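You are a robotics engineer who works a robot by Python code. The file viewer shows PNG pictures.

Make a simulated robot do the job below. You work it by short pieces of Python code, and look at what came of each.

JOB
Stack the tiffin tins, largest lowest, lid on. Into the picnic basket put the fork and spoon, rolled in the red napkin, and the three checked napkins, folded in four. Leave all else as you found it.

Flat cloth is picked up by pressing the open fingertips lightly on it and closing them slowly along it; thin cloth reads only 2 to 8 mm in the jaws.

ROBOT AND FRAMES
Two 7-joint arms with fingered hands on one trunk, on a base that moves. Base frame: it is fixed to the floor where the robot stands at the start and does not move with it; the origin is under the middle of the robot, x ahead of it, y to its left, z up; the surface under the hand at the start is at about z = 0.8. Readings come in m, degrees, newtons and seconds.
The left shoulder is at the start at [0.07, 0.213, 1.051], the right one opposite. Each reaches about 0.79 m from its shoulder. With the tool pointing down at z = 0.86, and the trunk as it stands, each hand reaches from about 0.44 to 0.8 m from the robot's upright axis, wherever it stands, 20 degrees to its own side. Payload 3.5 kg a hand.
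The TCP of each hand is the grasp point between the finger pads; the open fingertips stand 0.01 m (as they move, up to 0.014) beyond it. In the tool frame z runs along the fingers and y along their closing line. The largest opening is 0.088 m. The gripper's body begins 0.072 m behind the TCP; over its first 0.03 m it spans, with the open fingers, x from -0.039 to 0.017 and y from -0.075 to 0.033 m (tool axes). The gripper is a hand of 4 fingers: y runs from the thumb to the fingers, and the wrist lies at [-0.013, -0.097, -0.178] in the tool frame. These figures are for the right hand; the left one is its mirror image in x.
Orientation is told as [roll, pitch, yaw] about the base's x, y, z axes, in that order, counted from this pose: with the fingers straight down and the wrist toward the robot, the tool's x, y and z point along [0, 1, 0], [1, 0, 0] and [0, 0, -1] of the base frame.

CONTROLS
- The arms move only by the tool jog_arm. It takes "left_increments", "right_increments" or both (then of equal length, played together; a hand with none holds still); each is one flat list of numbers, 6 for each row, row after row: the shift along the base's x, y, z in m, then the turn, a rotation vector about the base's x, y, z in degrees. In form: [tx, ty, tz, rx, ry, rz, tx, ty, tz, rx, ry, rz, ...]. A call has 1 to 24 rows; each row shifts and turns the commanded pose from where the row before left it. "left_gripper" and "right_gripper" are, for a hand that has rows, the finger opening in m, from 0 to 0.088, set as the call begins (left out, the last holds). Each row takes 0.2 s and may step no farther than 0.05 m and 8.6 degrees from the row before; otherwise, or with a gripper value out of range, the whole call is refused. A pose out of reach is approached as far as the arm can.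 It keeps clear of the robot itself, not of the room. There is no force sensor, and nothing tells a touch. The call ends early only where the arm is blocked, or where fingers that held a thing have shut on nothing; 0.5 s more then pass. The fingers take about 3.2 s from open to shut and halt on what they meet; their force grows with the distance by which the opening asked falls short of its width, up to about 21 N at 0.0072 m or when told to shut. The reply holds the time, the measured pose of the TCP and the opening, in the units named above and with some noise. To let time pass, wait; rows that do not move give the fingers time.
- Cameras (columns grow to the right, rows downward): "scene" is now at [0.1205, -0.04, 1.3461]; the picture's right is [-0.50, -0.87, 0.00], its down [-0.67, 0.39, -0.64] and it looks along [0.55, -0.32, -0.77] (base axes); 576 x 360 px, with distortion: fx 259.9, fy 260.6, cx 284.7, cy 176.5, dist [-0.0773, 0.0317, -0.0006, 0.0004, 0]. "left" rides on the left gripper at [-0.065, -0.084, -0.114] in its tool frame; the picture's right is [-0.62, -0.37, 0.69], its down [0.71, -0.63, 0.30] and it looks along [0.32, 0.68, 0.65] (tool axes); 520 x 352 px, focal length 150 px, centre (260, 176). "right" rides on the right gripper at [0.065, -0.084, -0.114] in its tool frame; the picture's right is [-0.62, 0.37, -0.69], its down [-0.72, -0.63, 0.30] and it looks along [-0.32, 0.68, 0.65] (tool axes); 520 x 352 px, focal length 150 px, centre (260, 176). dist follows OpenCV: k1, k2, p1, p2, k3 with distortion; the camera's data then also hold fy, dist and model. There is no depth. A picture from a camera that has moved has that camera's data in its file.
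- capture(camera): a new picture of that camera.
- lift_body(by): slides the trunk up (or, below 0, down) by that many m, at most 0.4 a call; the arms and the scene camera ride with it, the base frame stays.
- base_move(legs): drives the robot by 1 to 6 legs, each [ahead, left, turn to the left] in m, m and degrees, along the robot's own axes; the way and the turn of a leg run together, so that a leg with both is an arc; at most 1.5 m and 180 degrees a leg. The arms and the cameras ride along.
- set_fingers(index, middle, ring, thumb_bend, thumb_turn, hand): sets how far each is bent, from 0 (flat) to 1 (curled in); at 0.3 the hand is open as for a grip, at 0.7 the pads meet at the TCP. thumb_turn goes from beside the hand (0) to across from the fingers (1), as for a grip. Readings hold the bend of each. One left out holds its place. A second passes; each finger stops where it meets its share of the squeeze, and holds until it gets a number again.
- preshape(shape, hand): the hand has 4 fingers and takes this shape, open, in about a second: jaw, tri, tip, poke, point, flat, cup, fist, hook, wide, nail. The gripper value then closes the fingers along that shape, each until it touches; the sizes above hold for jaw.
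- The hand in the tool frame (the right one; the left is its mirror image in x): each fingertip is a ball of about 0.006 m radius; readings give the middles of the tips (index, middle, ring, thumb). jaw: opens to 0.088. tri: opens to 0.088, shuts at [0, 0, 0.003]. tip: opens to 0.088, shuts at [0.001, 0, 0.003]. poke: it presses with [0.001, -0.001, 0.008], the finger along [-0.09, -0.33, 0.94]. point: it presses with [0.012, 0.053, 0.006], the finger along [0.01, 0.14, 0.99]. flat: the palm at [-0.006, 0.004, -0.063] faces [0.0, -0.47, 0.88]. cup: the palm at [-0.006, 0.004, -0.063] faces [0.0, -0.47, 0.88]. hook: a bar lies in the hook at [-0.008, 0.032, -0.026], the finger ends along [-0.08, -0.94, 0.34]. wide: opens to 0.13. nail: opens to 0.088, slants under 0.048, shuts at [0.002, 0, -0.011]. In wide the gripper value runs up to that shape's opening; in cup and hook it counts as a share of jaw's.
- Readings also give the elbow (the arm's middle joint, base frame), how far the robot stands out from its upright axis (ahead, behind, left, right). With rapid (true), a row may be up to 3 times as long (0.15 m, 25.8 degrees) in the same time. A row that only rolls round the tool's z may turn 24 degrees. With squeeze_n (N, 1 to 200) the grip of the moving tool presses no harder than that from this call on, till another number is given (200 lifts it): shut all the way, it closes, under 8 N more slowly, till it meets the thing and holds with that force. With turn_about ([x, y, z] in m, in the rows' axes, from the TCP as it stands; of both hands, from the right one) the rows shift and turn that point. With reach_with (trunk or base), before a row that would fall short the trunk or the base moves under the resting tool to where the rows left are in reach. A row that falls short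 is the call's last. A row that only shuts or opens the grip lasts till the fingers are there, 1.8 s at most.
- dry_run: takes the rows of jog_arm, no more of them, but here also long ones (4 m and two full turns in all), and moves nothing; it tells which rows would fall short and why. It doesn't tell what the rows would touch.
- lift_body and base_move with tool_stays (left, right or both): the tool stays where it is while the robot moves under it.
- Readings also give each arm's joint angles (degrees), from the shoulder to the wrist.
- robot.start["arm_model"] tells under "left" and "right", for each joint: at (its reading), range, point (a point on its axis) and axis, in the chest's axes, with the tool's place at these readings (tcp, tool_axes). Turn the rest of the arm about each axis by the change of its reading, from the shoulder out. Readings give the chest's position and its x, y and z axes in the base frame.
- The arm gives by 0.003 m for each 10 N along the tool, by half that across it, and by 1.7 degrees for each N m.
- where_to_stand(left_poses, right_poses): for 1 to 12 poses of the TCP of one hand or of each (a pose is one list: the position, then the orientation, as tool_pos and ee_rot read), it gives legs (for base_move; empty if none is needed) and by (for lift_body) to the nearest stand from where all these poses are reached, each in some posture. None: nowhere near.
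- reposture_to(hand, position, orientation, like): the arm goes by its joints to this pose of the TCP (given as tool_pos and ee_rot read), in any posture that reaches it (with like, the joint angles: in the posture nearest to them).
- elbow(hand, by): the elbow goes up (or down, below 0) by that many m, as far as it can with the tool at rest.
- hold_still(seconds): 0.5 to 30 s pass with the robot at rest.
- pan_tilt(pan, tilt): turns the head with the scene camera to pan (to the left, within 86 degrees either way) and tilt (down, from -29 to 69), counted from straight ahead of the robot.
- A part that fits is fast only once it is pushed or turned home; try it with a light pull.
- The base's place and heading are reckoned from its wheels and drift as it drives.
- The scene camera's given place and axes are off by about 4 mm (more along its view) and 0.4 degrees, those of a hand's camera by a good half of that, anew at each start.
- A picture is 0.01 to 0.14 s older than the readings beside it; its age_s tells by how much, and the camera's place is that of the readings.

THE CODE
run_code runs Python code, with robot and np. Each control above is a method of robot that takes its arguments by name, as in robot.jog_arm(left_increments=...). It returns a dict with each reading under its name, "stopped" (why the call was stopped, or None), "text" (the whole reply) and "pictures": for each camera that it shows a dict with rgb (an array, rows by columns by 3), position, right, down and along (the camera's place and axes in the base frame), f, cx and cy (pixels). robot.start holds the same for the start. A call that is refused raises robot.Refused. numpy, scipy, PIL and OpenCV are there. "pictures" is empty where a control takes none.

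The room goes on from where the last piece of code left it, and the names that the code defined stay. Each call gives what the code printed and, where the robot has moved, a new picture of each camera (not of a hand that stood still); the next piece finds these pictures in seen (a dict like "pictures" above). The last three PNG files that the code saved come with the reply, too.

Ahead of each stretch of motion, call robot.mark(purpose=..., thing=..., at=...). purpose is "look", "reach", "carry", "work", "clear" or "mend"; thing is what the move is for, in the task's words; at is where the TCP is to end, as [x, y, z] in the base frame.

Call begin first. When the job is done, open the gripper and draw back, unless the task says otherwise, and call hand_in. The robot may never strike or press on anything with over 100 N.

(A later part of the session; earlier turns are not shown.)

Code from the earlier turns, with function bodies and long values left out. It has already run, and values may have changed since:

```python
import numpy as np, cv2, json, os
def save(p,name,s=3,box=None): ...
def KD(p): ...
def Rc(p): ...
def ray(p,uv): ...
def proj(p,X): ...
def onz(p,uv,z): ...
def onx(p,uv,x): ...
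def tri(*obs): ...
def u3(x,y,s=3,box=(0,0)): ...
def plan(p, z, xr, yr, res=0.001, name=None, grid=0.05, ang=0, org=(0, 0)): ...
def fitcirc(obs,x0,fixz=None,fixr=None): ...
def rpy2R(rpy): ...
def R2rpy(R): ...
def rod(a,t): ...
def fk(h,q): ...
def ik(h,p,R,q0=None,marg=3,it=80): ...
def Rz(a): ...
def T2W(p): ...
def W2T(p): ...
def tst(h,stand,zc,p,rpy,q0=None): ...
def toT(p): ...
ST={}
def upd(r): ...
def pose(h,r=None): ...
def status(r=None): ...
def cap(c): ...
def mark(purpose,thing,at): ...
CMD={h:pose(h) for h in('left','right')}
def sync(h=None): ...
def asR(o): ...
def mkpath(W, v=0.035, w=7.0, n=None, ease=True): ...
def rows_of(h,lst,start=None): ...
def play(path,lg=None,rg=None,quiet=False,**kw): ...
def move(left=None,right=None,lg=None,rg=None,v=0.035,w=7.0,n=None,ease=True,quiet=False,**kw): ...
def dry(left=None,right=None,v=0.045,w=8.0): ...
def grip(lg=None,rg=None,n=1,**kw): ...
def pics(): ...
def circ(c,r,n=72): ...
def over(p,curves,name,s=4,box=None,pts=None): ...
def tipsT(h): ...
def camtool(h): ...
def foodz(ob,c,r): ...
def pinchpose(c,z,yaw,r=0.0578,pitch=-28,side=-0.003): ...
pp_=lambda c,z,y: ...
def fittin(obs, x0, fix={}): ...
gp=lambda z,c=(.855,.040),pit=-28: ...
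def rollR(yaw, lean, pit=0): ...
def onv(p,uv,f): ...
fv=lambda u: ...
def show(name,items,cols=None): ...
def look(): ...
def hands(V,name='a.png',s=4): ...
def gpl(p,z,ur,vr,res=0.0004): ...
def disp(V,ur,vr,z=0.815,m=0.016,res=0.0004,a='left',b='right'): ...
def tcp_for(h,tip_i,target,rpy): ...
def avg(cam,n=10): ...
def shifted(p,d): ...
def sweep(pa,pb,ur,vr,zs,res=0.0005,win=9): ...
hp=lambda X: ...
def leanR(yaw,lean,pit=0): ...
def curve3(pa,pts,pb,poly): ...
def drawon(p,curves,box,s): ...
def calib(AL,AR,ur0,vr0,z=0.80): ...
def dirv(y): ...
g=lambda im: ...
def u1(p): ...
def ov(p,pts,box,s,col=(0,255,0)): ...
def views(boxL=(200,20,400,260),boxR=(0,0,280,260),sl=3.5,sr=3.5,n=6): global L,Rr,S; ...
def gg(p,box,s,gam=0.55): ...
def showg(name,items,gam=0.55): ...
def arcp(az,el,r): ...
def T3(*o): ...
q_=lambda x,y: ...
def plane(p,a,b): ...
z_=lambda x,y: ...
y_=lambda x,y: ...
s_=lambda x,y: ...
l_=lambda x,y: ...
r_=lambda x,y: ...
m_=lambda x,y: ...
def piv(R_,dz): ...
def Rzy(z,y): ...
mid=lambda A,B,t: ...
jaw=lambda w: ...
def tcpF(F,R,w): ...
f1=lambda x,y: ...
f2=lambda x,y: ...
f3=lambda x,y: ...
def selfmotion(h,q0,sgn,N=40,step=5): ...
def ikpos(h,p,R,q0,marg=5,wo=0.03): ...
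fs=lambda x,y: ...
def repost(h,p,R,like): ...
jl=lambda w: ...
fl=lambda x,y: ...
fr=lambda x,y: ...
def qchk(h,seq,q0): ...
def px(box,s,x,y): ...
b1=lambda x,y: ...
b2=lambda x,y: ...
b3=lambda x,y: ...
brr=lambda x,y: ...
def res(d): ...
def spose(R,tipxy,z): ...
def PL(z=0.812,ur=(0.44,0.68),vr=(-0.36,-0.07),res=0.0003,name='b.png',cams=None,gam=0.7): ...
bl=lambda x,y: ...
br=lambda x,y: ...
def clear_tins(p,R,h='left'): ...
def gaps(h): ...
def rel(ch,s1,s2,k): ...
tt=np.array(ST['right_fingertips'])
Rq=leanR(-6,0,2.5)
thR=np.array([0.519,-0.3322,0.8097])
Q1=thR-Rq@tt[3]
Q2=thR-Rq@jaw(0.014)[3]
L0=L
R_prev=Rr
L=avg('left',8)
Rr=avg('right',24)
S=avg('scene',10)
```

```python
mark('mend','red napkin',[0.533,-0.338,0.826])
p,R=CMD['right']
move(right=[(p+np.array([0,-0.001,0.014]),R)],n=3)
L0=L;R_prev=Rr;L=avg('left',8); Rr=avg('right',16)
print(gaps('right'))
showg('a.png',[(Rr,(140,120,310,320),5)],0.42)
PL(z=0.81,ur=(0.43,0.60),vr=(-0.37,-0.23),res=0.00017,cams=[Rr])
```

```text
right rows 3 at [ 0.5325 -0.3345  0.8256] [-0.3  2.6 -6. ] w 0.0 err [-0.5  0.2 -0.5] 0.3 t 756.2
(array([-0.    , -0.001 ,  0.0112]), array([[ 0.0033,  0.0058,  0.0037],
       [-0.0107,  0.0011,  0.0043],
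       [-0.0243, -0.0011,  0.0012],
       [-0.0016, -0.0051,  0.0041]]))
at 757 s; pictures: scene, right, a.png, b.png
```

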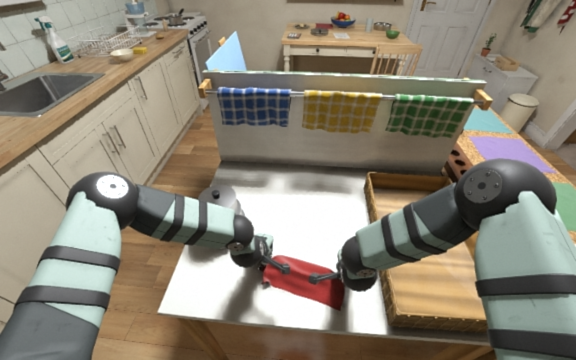

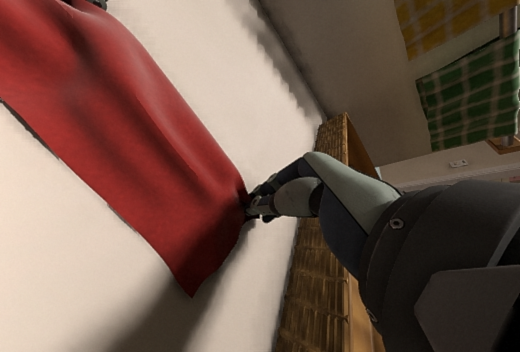

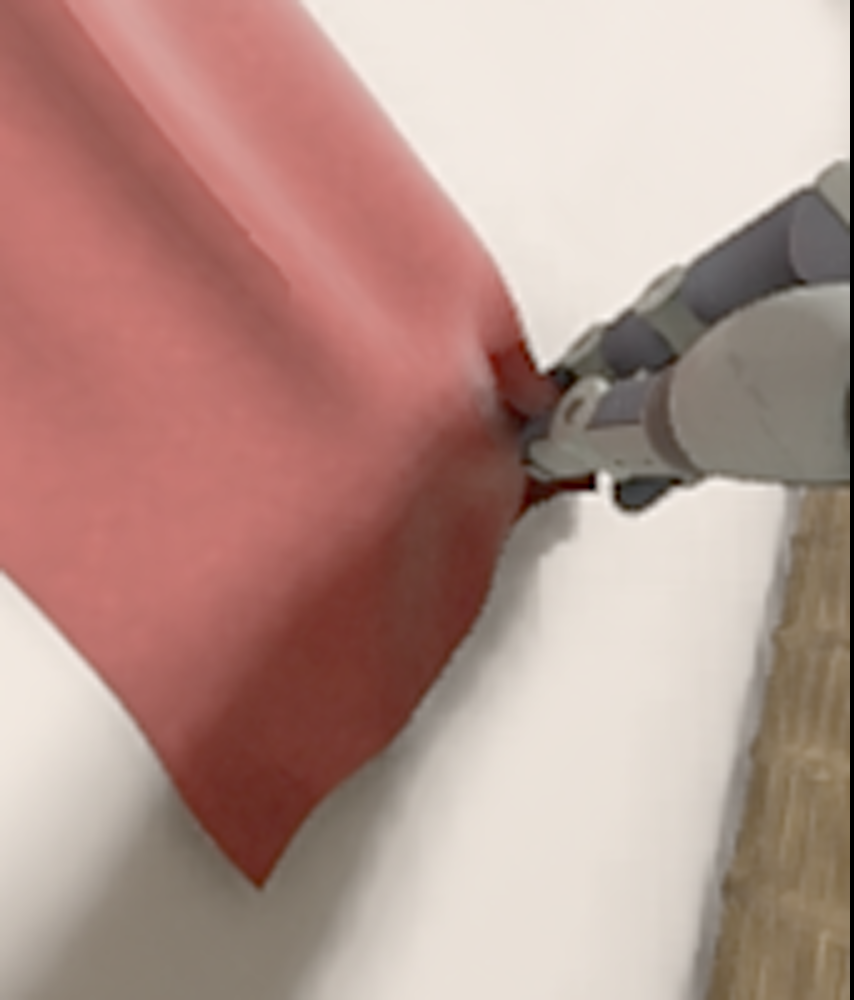

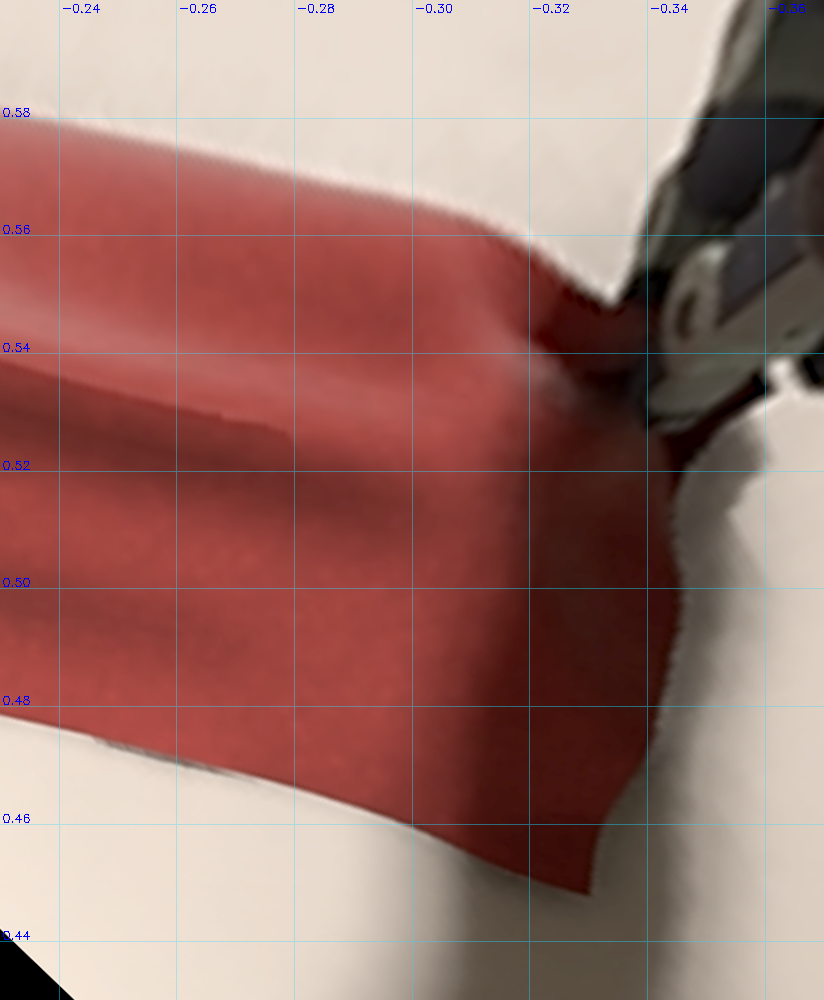

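```python
mark('mend','red napkin',[0.545,-0.35,0.84])
move(right=[(np.array([0.545,-0.337,0.823]),leanR(-6,-4,8)),(np.array([0.556,-0.340,0.816]),leanR(-6,-6,14))],v=0.012)
move(right=[(np.array([0.556,-0.341,0.819]),leanR(-6,-6,12))],rg=0.02,n=3,ease=False)
move(right=[(np.array([0.553,-0.346,0.835]),leanR(6,-12,10)),(np.array([0.552,-0.350,0.843]),leanR(36,-24,6))],rg=0.048,v=0.02)
L=avg('left',8); Rr=avg('right',30)
showg('a.png',[(Rr,(140,170,290,260),12.5)],0.4)
PL(z=0.808,ur=(0.43,0.60),vr=(-0.37,-0.23),res=0.00017,cams=[Rr])
```

```text
right rows 4 at [ 0.5559 -0.3404  0.8158] [ 5.8 13.8 -4.2] w 0.0 err [-0.1 -0.4 -0.2] 0.6 t 757.8
right rows 3 at [ 0.5551 -0.3411  0.8189] [ 6.1 12.1 -4.5] w 0.0185 err [-0.9 -0.1 -0.1] 0.3 t 758.8
right rows 8 at [ 0.5512 -0.3512  0.8423] [24.2  5.3 38.5] w 0.0473 err [-0.8 -1.2 -0.7] 0.2 t 760.9
at 761 s; pictures: scene, right, a.png, b.png
```

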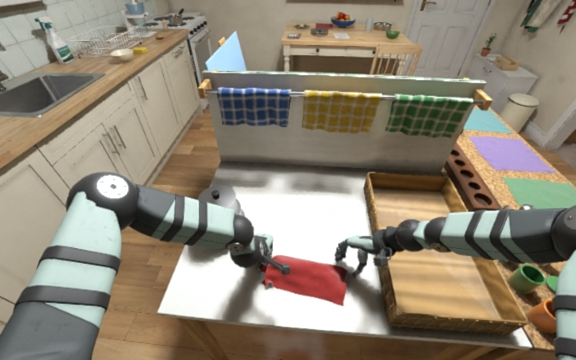

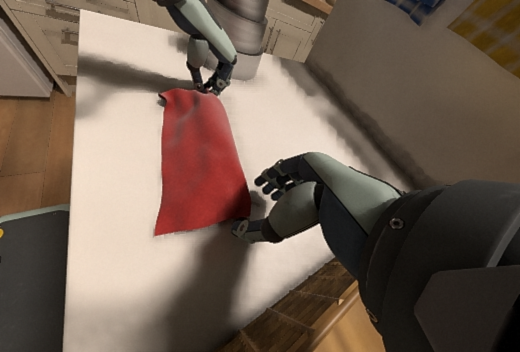

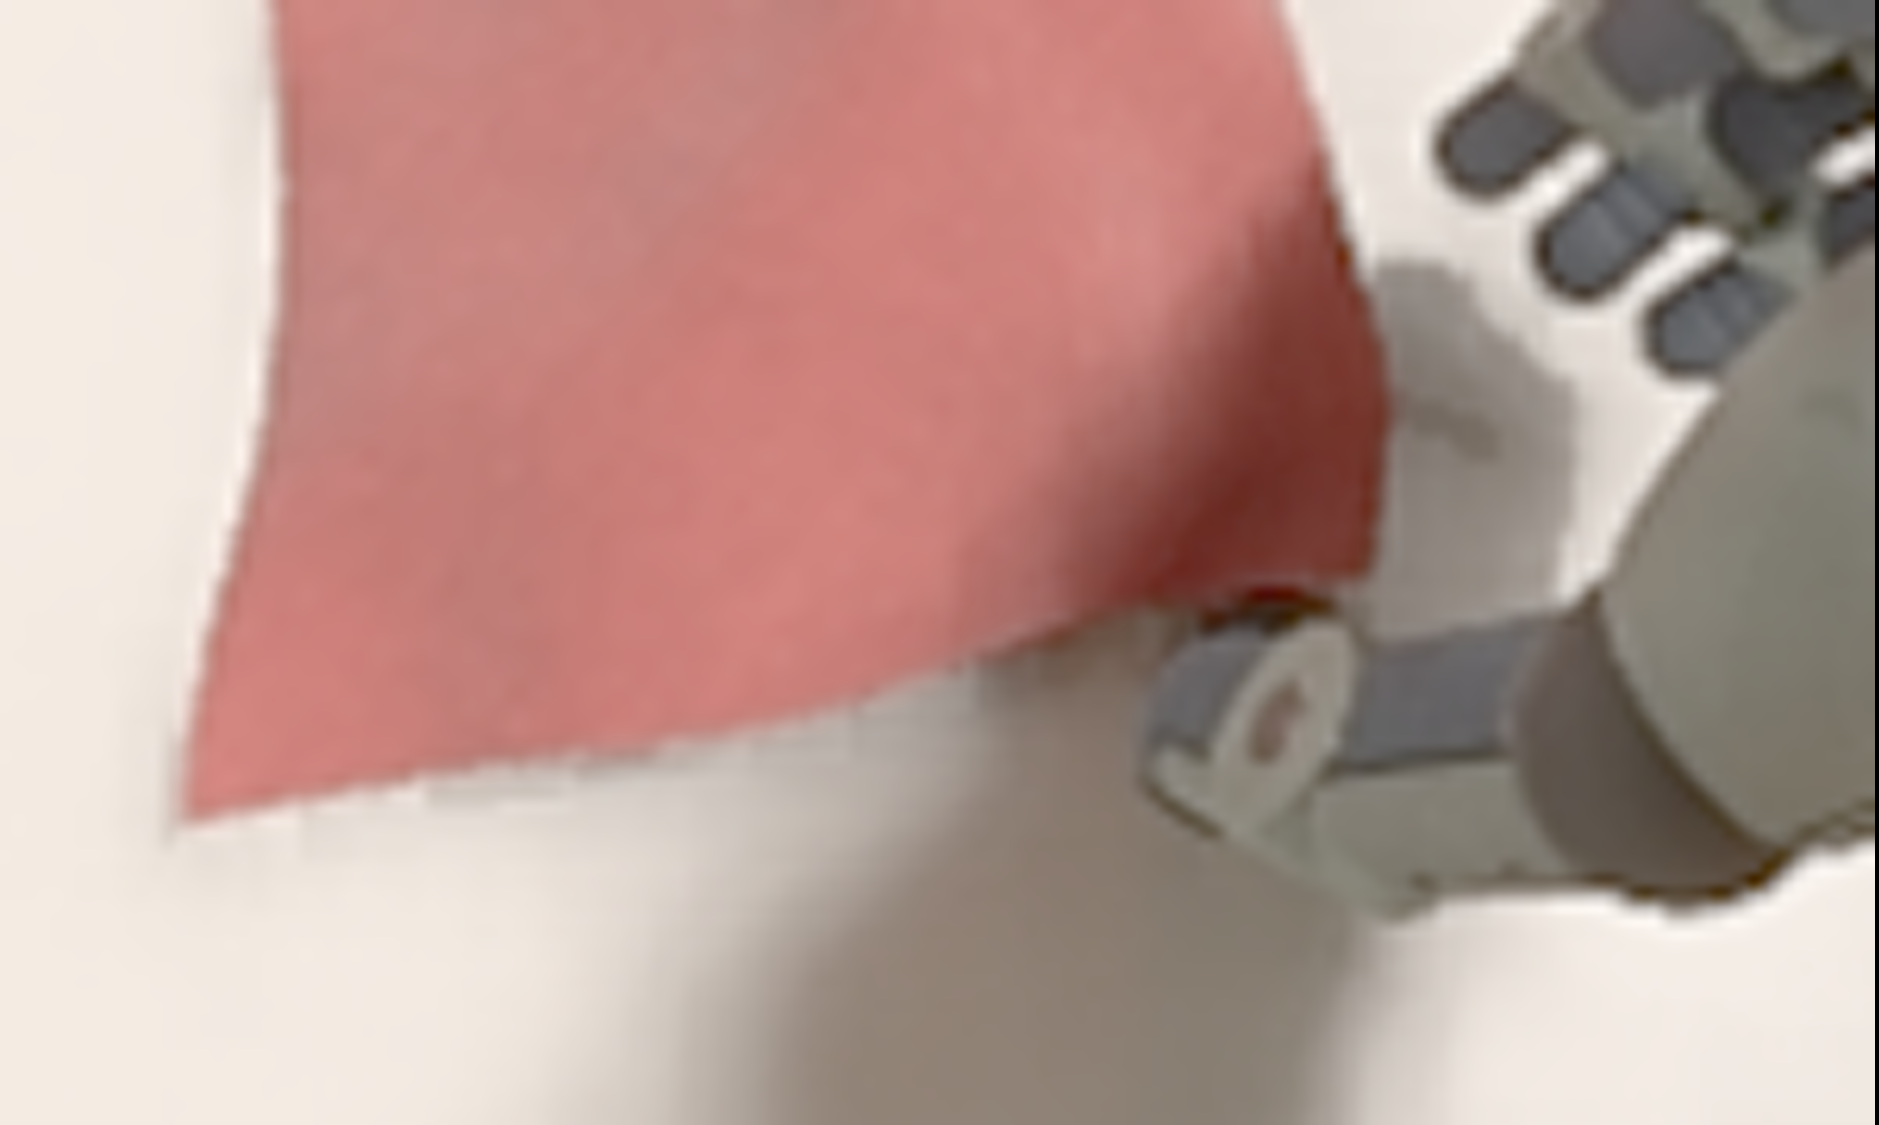

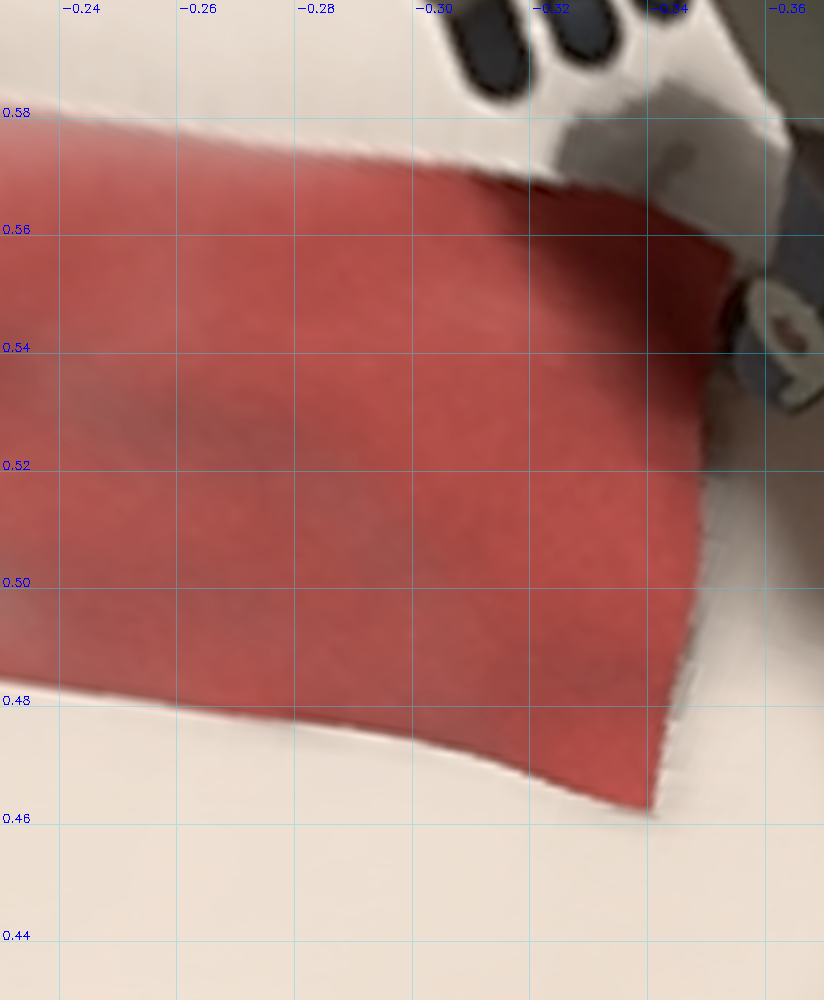

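```python
mark('reach','red napkin',[0.546,-0.335,0.811])
tt=np.array(ST['right_fingertips']);print(tt.round(4))
Rq=leanR(-6,0,1.2)
thR=np.array([0.514,-0.3322,0.8070]);Q1=thR-Rq@tt[3]
print(Q1,(Q1+(Rq@tt.T).T).round(4))
move(right=[(Q1+np.array([0,-0.003,0.026]),leanR(4,-5,3)),(Q1+np.array([0,0,0.015]),Rq),(Q1+np.array([0,0,0.004]),Rq)],v=0.02)
print(tipsT('right').round(4))
R_prev=avg('right',8)
move(right=[(Q1,Rq)],n=2)
print(tipsT('right').round(4))
L0=L;L=avg('left',8); Rr=avg('right',12)
showg('a.png',[(R_prev,(150,120,310,300),5.5),(Rr,(150,120,310,300),5.5)],0.42)
showg('c.png',[(L0,(240,0,520,300),3.2),(L,(240,0,520,300),3.2)],0.6)
```

```text
[[ 0.0055  0.0298  0.0039]
 [-0.0102  0.0301  0.0026]
 [-0.0231  0.0307  0.0004]
 [ 0.0001 -0.031   0.0032]]
[ 0.5449 -0.3355  0.8096] [[ 0.575  -0.3332  0.805 ]
 [ 0.5737 -0.3488  0.8063]
 [ 0.573  -0.3617  0.8085]
 [ 0.514  -0.3322  0.807 ]]
right rows 9 at [ 0.5446 -0.3361  0.8131] [-0.3  1.4 -5.9] w 0.0473 err [-0.3 -0.5 -0.5] 0.4 t 763.0
[[ 0.5747 -0.3337  0.8084]
 [ 0.5734 -0.3493  0.8098]
 [ 0.5728 -0.3622  0.8121]
 [ 0.5137 -0.3328  0.8107]]
right rows 2 at [ 0.5447 -0.3354  0.8117] [-0.3  1.2 -5.8] w 0.0473 err [-0.2  0.1  2.1] 0.4 t 763.6
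[[ 0.5748 -0.333   0.8071]
 [ 0.5736 -0.3486  0.8085]
 [ 0.5729 -0.3615  0.8108]
 [ 0.5138 -0.3322  0.8091]]
at 764 s; pictures: scene, right, a.png, c.png
```

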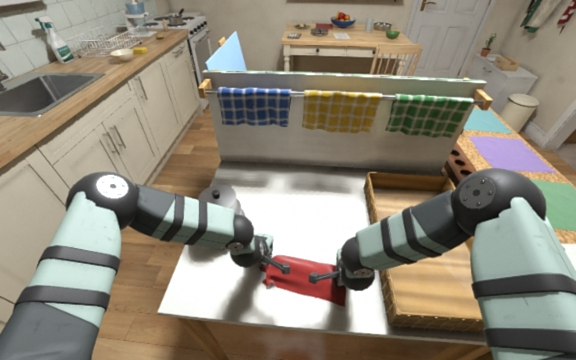

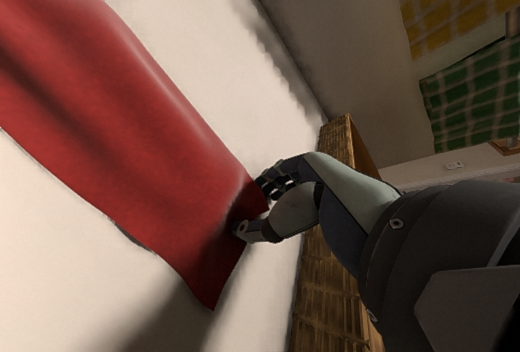

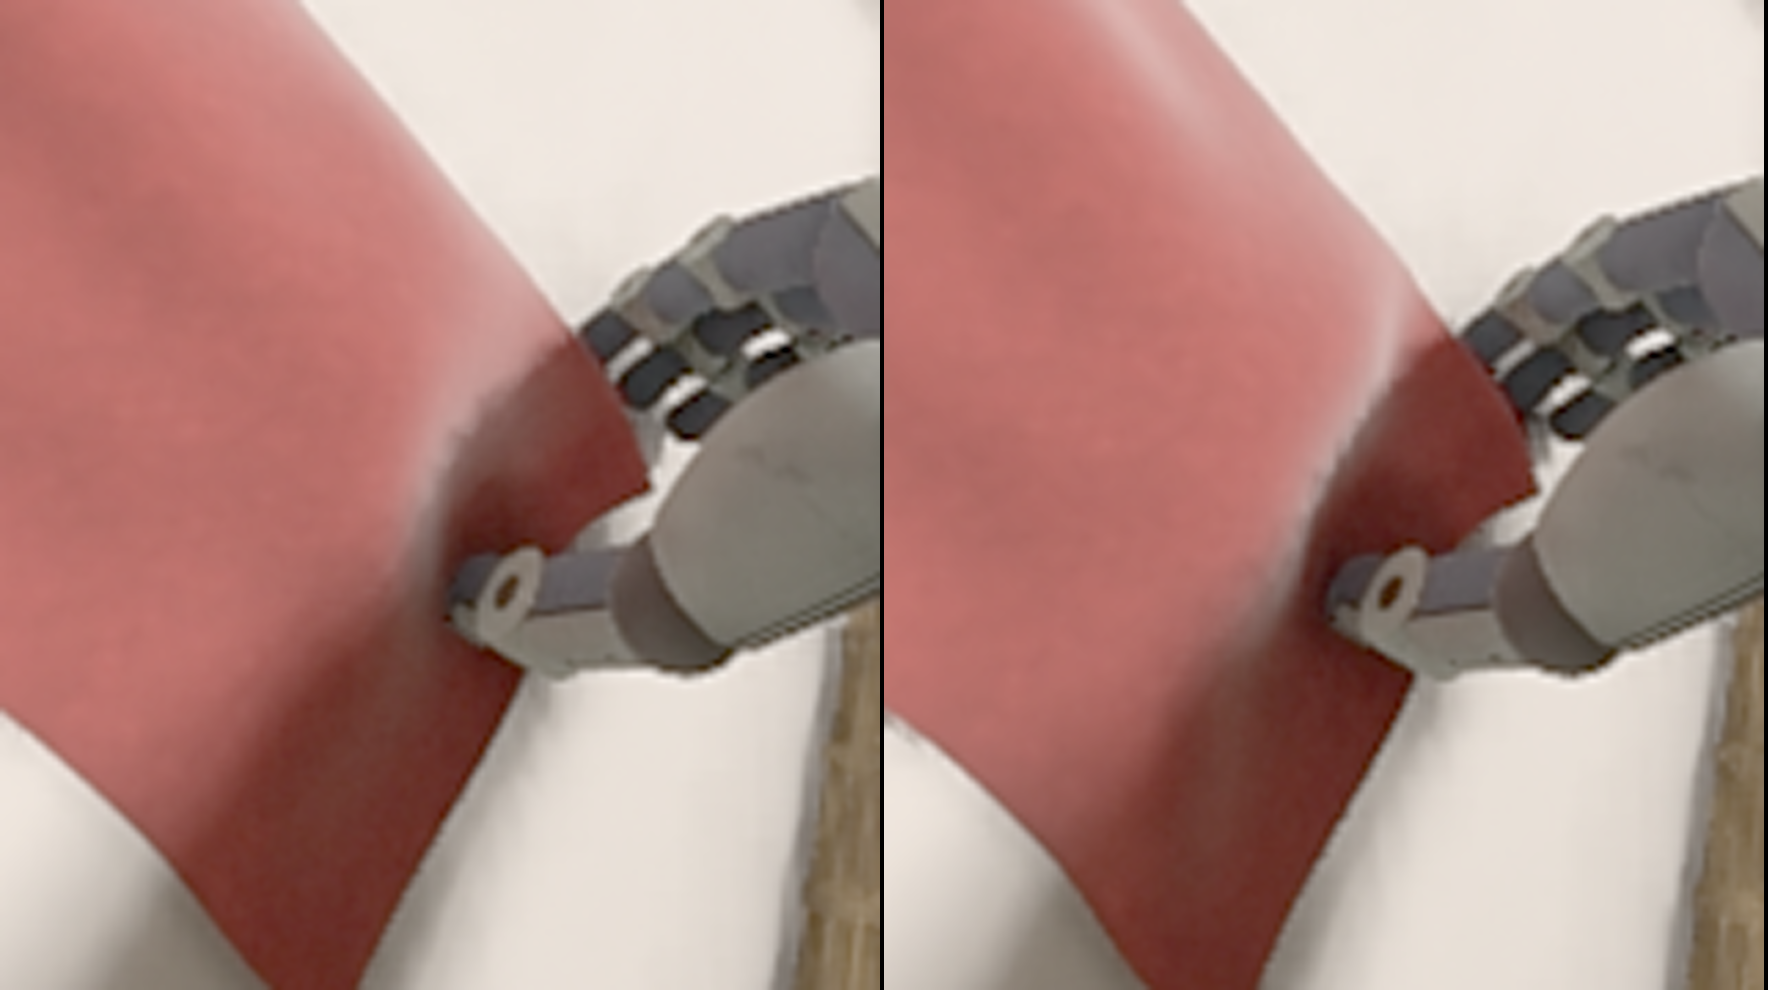

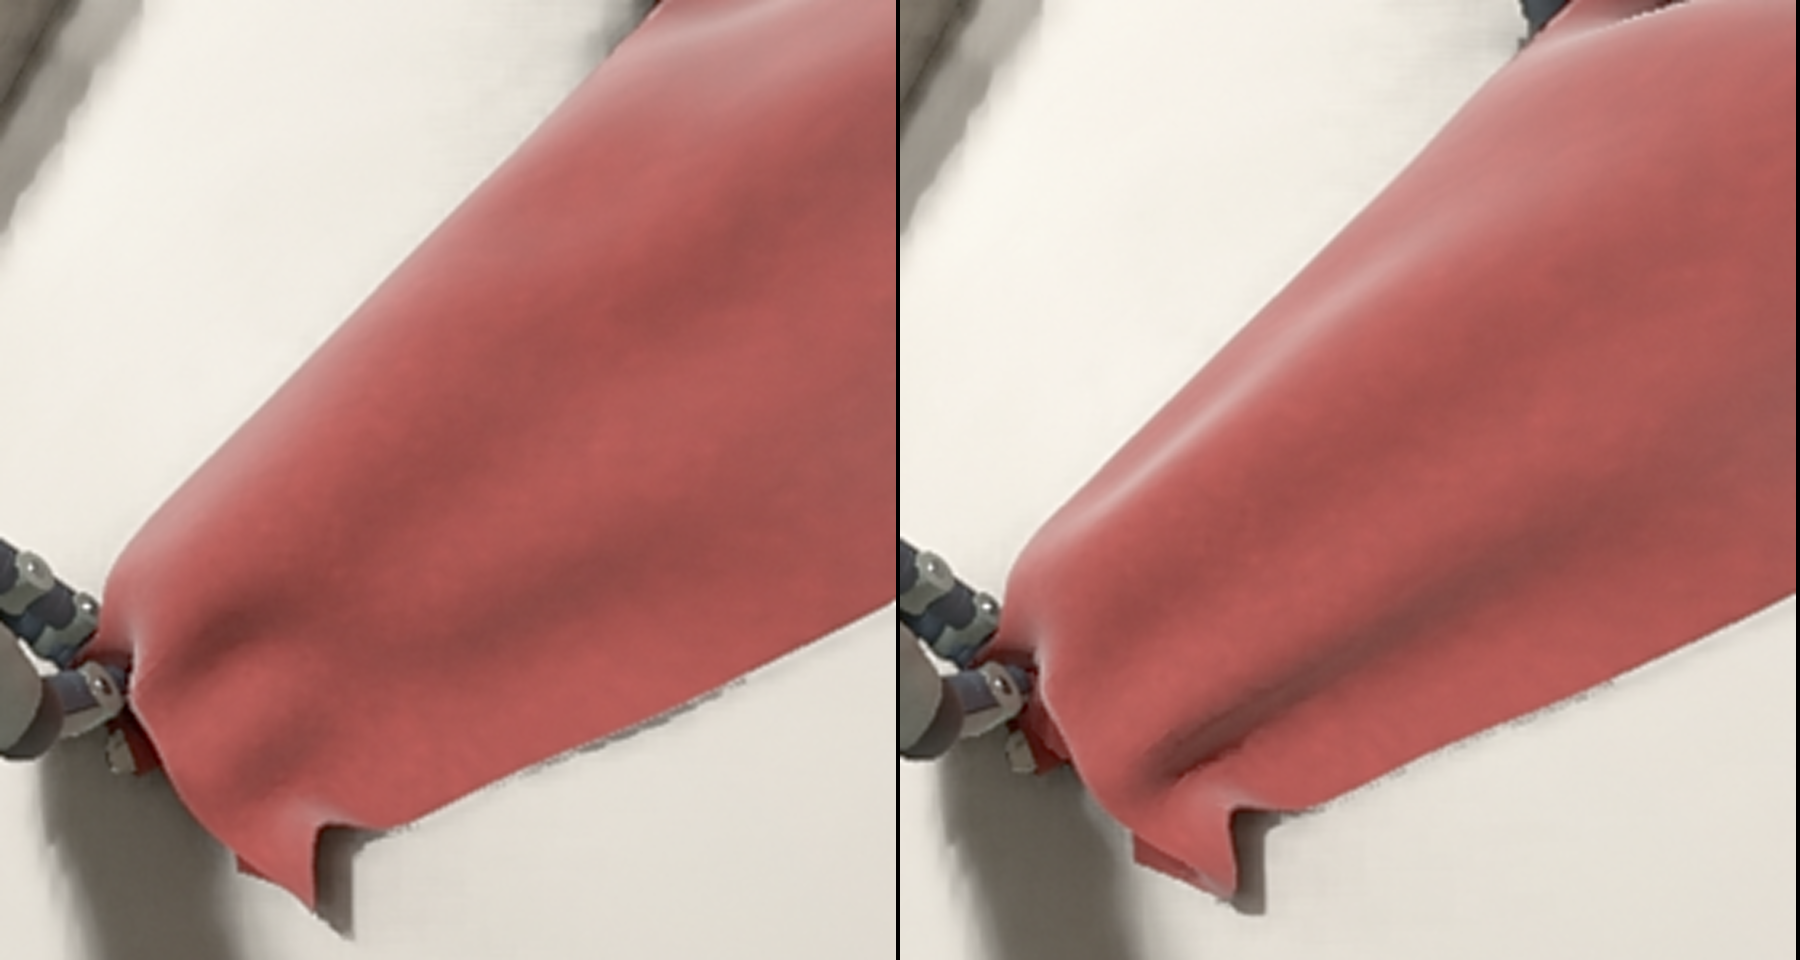

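```python
mark('work','red napkin',[0.528,-0.334,0.811])
pl,Rl=CMD['left']
Rq=leanR(-6,0,-1.2)
thR=np.array([0.514,-0.3322,0.8066]);Q1=thR-Rq@tt[3]
move(left=[(pl+np.array([0,-0.001,0.006]),Rl)],right=[(Q1,Rq)],n=3)
print(tipsT('right').round(4),gaps('left'))
L0=L;R_prev=Rr;L=avg('left',8); Rr=avg('right',12)
showg('a.png',[(R_prev,(150,120,310,300),5.5),(Rr,(150,120,310,300),5.5)],0.42)
showg('c.png',[(L0,(240,0,520,300),3.2),(L,(240,0,520,300),3.2)],0.6)
```

```text
left rows 3 at [ 0.5662 -0.1305  0.8156] [-0.2  2.7 -5.2] w 0.0 err [-0.2  2.8 -1.4] 0.3 t 764.6
right rows 3 at [ 0.5451 -0.3356  0.8123] [-0.3 -0.9 -5.8] w 0.0486 err [ 0.4 -0.   1.9] 0.5 t 764.6
[[ 0.577  -0.334   0.8099]
 [ 0.5741 -0.3488  0.8102]
 [ 0.5733 -0.3617  0.8125]
 [ 0.5138 -0.3324  0.8092]] (array([0.0021, 0.0034, 0.0126]), array([[-0.0064,  0.0008,  0.0029],
       [ 0.0079,  0.0018,  0.0044],
       [ 0.0231, -0.002 , -0.0007],
       [ 0.0005, -0.0114,  0.0015]]))
at 765 s; pictures: scene, left, a.png, c.png
```

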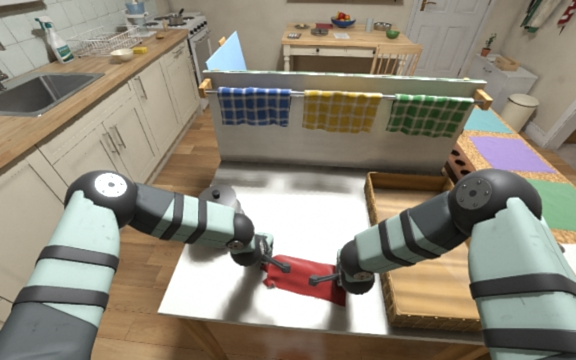

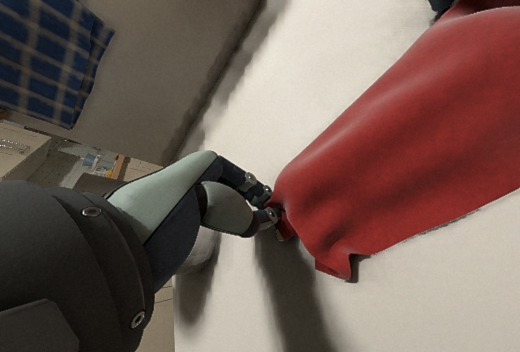

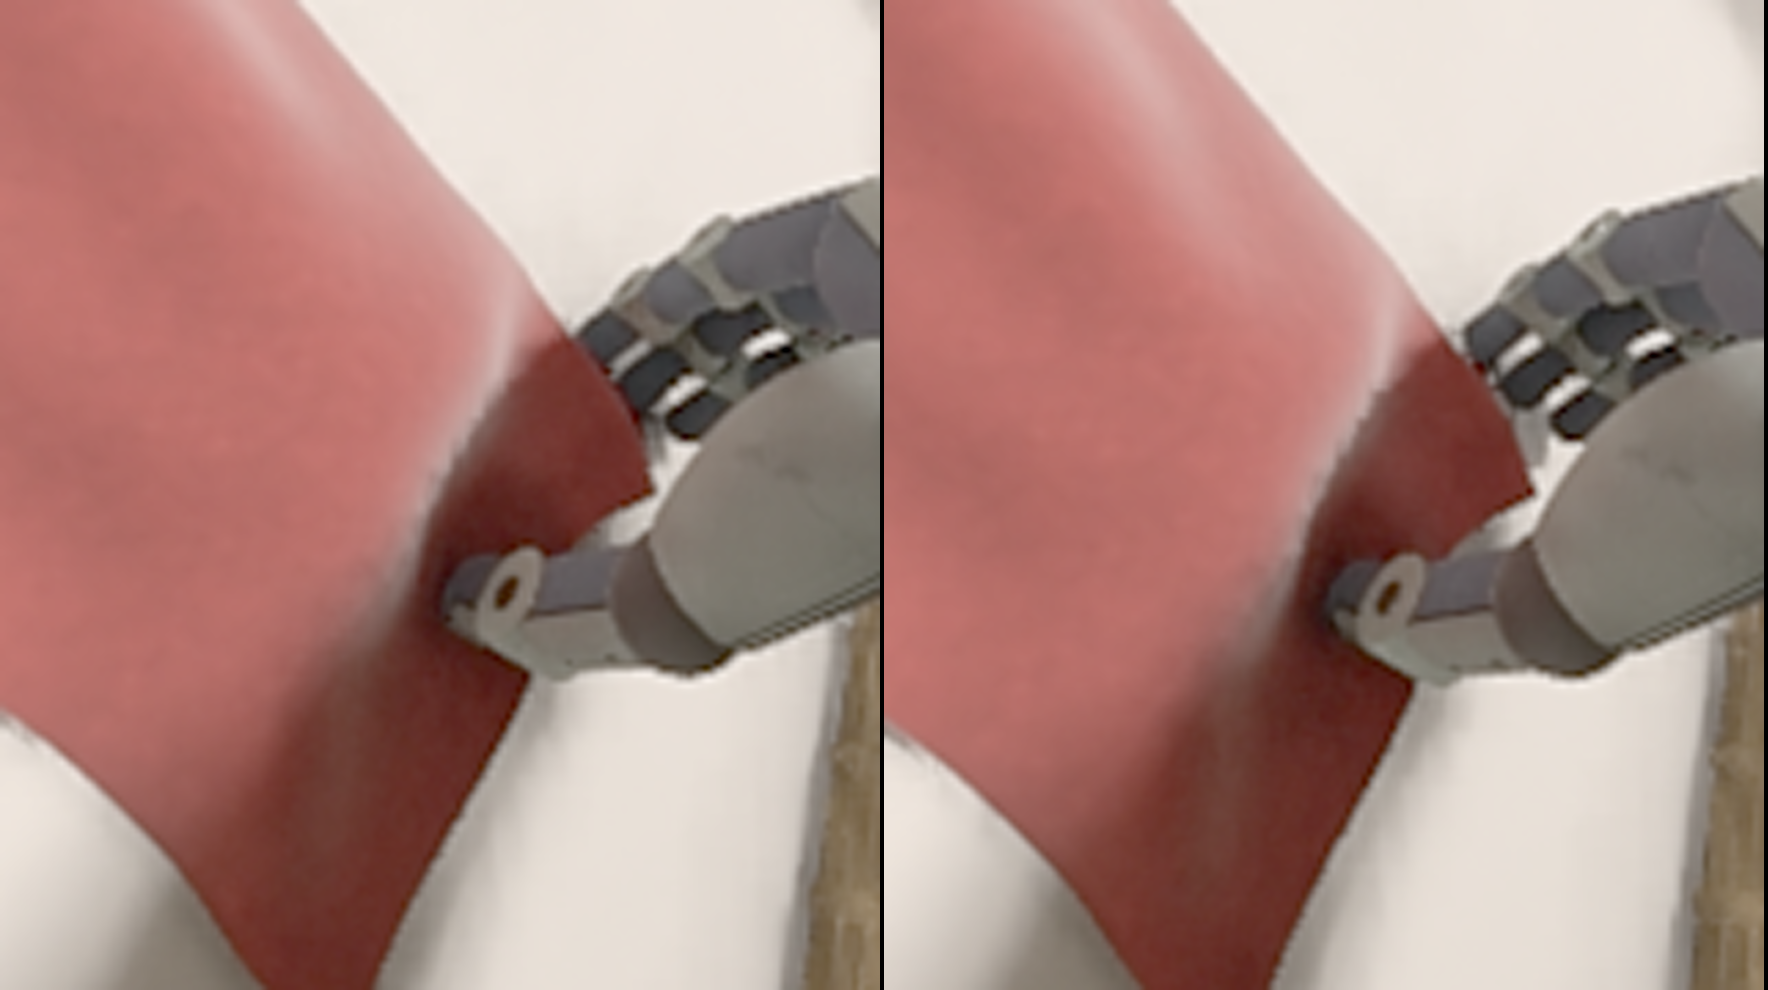

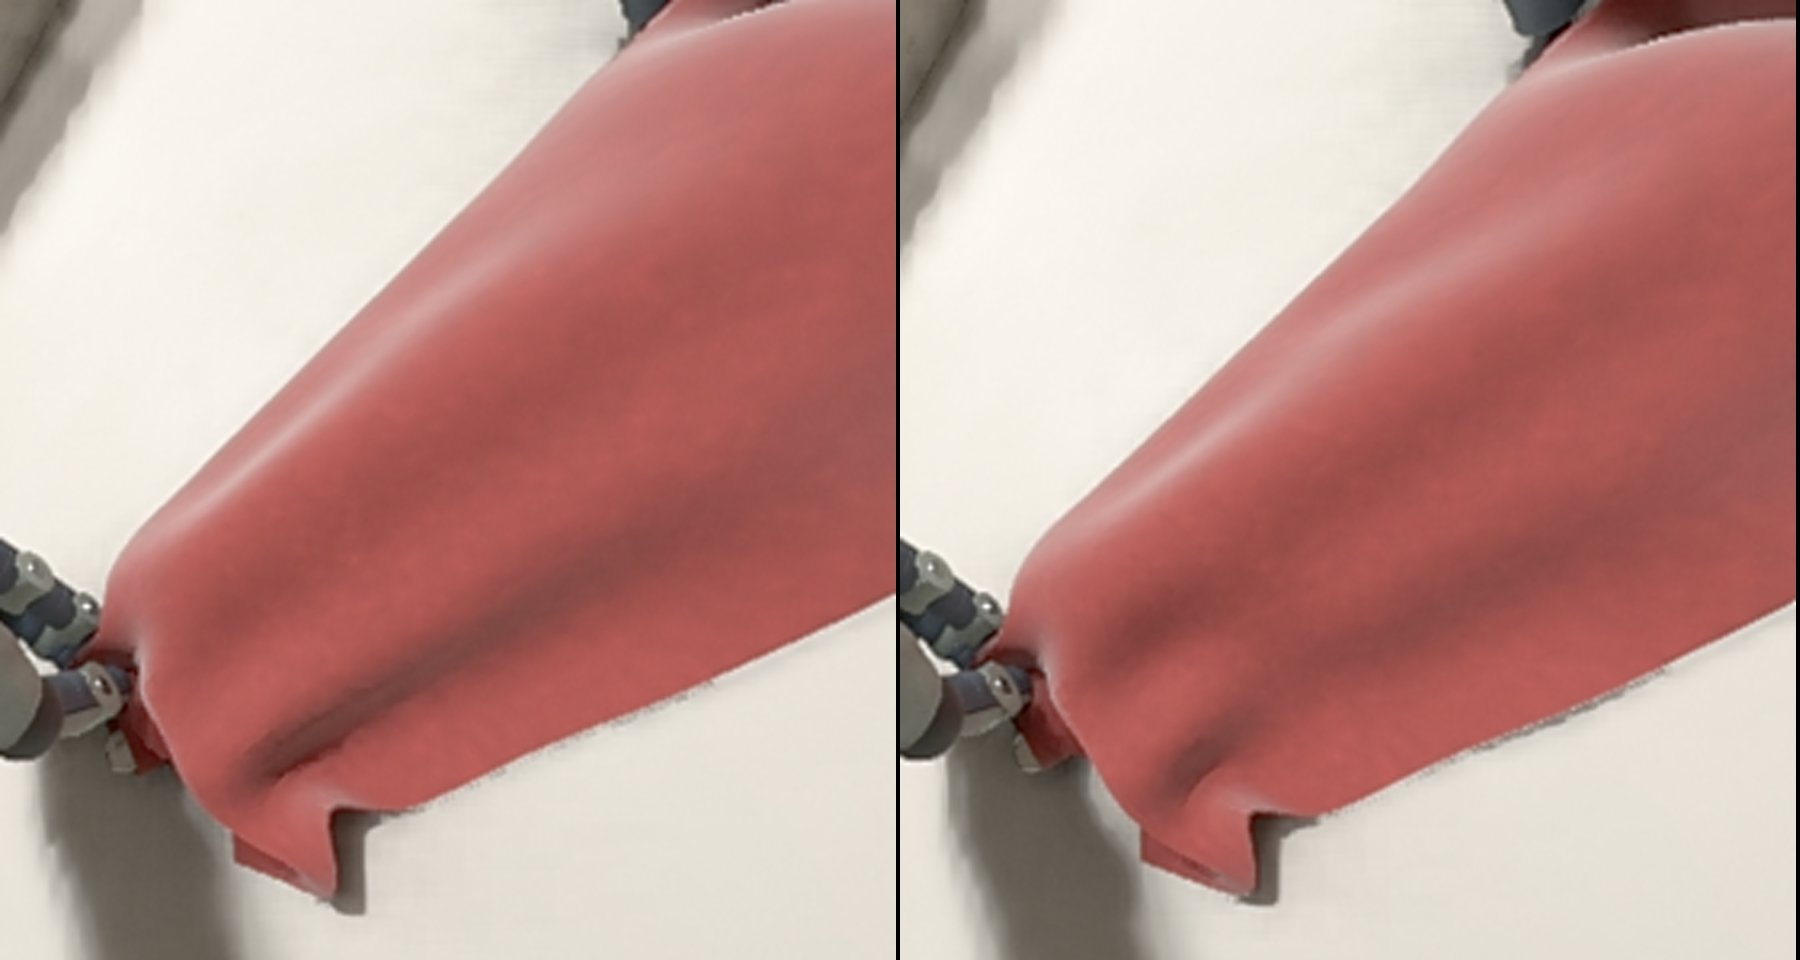

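```python
Rq=leanR(-6,0,0.4)
Q1=thR-Rq@tt[3]
Rq2=leanR(-6,0,-1.0)
Q2=thR+np.array([0,0,-0.0003])-Rq2@jaw(0.013)[3]
move(right=[(Q1,Rq)],n=1)
move(right=[(Q2,Rq2)],rg=0.0,n=6,ease=False,squeeze_n=10)
print(tipsT('right').round(4),gaps('right'))
R_prev=avg('right',6)
grip(rg=0.0,squeeze_n=10)
print(tipsT('right').round(4)); print(gaps('right'))
L0=L;L=avg('left',8); Rr=avg('right',12)
showg('a.png',[(R_prev,(150,120,310,300),5.5),(Rr,(150,120,310,300),5.5)],0.42)
PL()
```

```text
right rows 1 at [ 0.5449 -0.335   0.8115] [ 0.   0.5 -5.8] w 0.0486 err [0.1 0.5 1.9] 0.2 t 765.1
right rows 6 at [ 0.5278 -0.3332  0.8124] [-0.  -0.8 -5.9] w 0.0073 err [0.5 0.4 2.9] 0.2 t 766.8
[[ 0.5346 -0.3292  0.8089]
 [ 0.5359 -0.3439  0.8088]
 [ 0.5318 -0.3575  0.8115]
 [ 0.514  -0.3314  0.8091]] (array([0.0088, 0.0133, 0.0197]), array([[ 0.0047,  0.0063,  0.0036],
       [-0.0098,  0.0091,  0.0037],
       [-0.0238,  0.0064,  0.001 ],
       [ 0.0004, -0.014 ,  0.0031]]))
right rows 1 at [ 0.5279 -0.3327  0.8127] [ 0.1 -0.9 -5.9] w 0.0 err [0.5 0.9 3.2] 0.2 t 767.6
[[ 0.5291 -0.3291  0.8097]
 [ 0.5286 -0.3428  0.8089]
 [ 0.5242 -0.3554  0.8121]
 [ 0.5169 -0.3329  0.8089]]
(array([0.0007, 0.0033, 0.0119]), array([[ 0.0037,  0.0008,  0.003 ],
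       [-0.01  ,  0.0017,  0.0038],
       [-0.023 , -0.0013,  0.0005],
       [-0.0013, -0.0109,  0.0036]]))
at 768 s; pictures: scene, right, a.png, b.png
```

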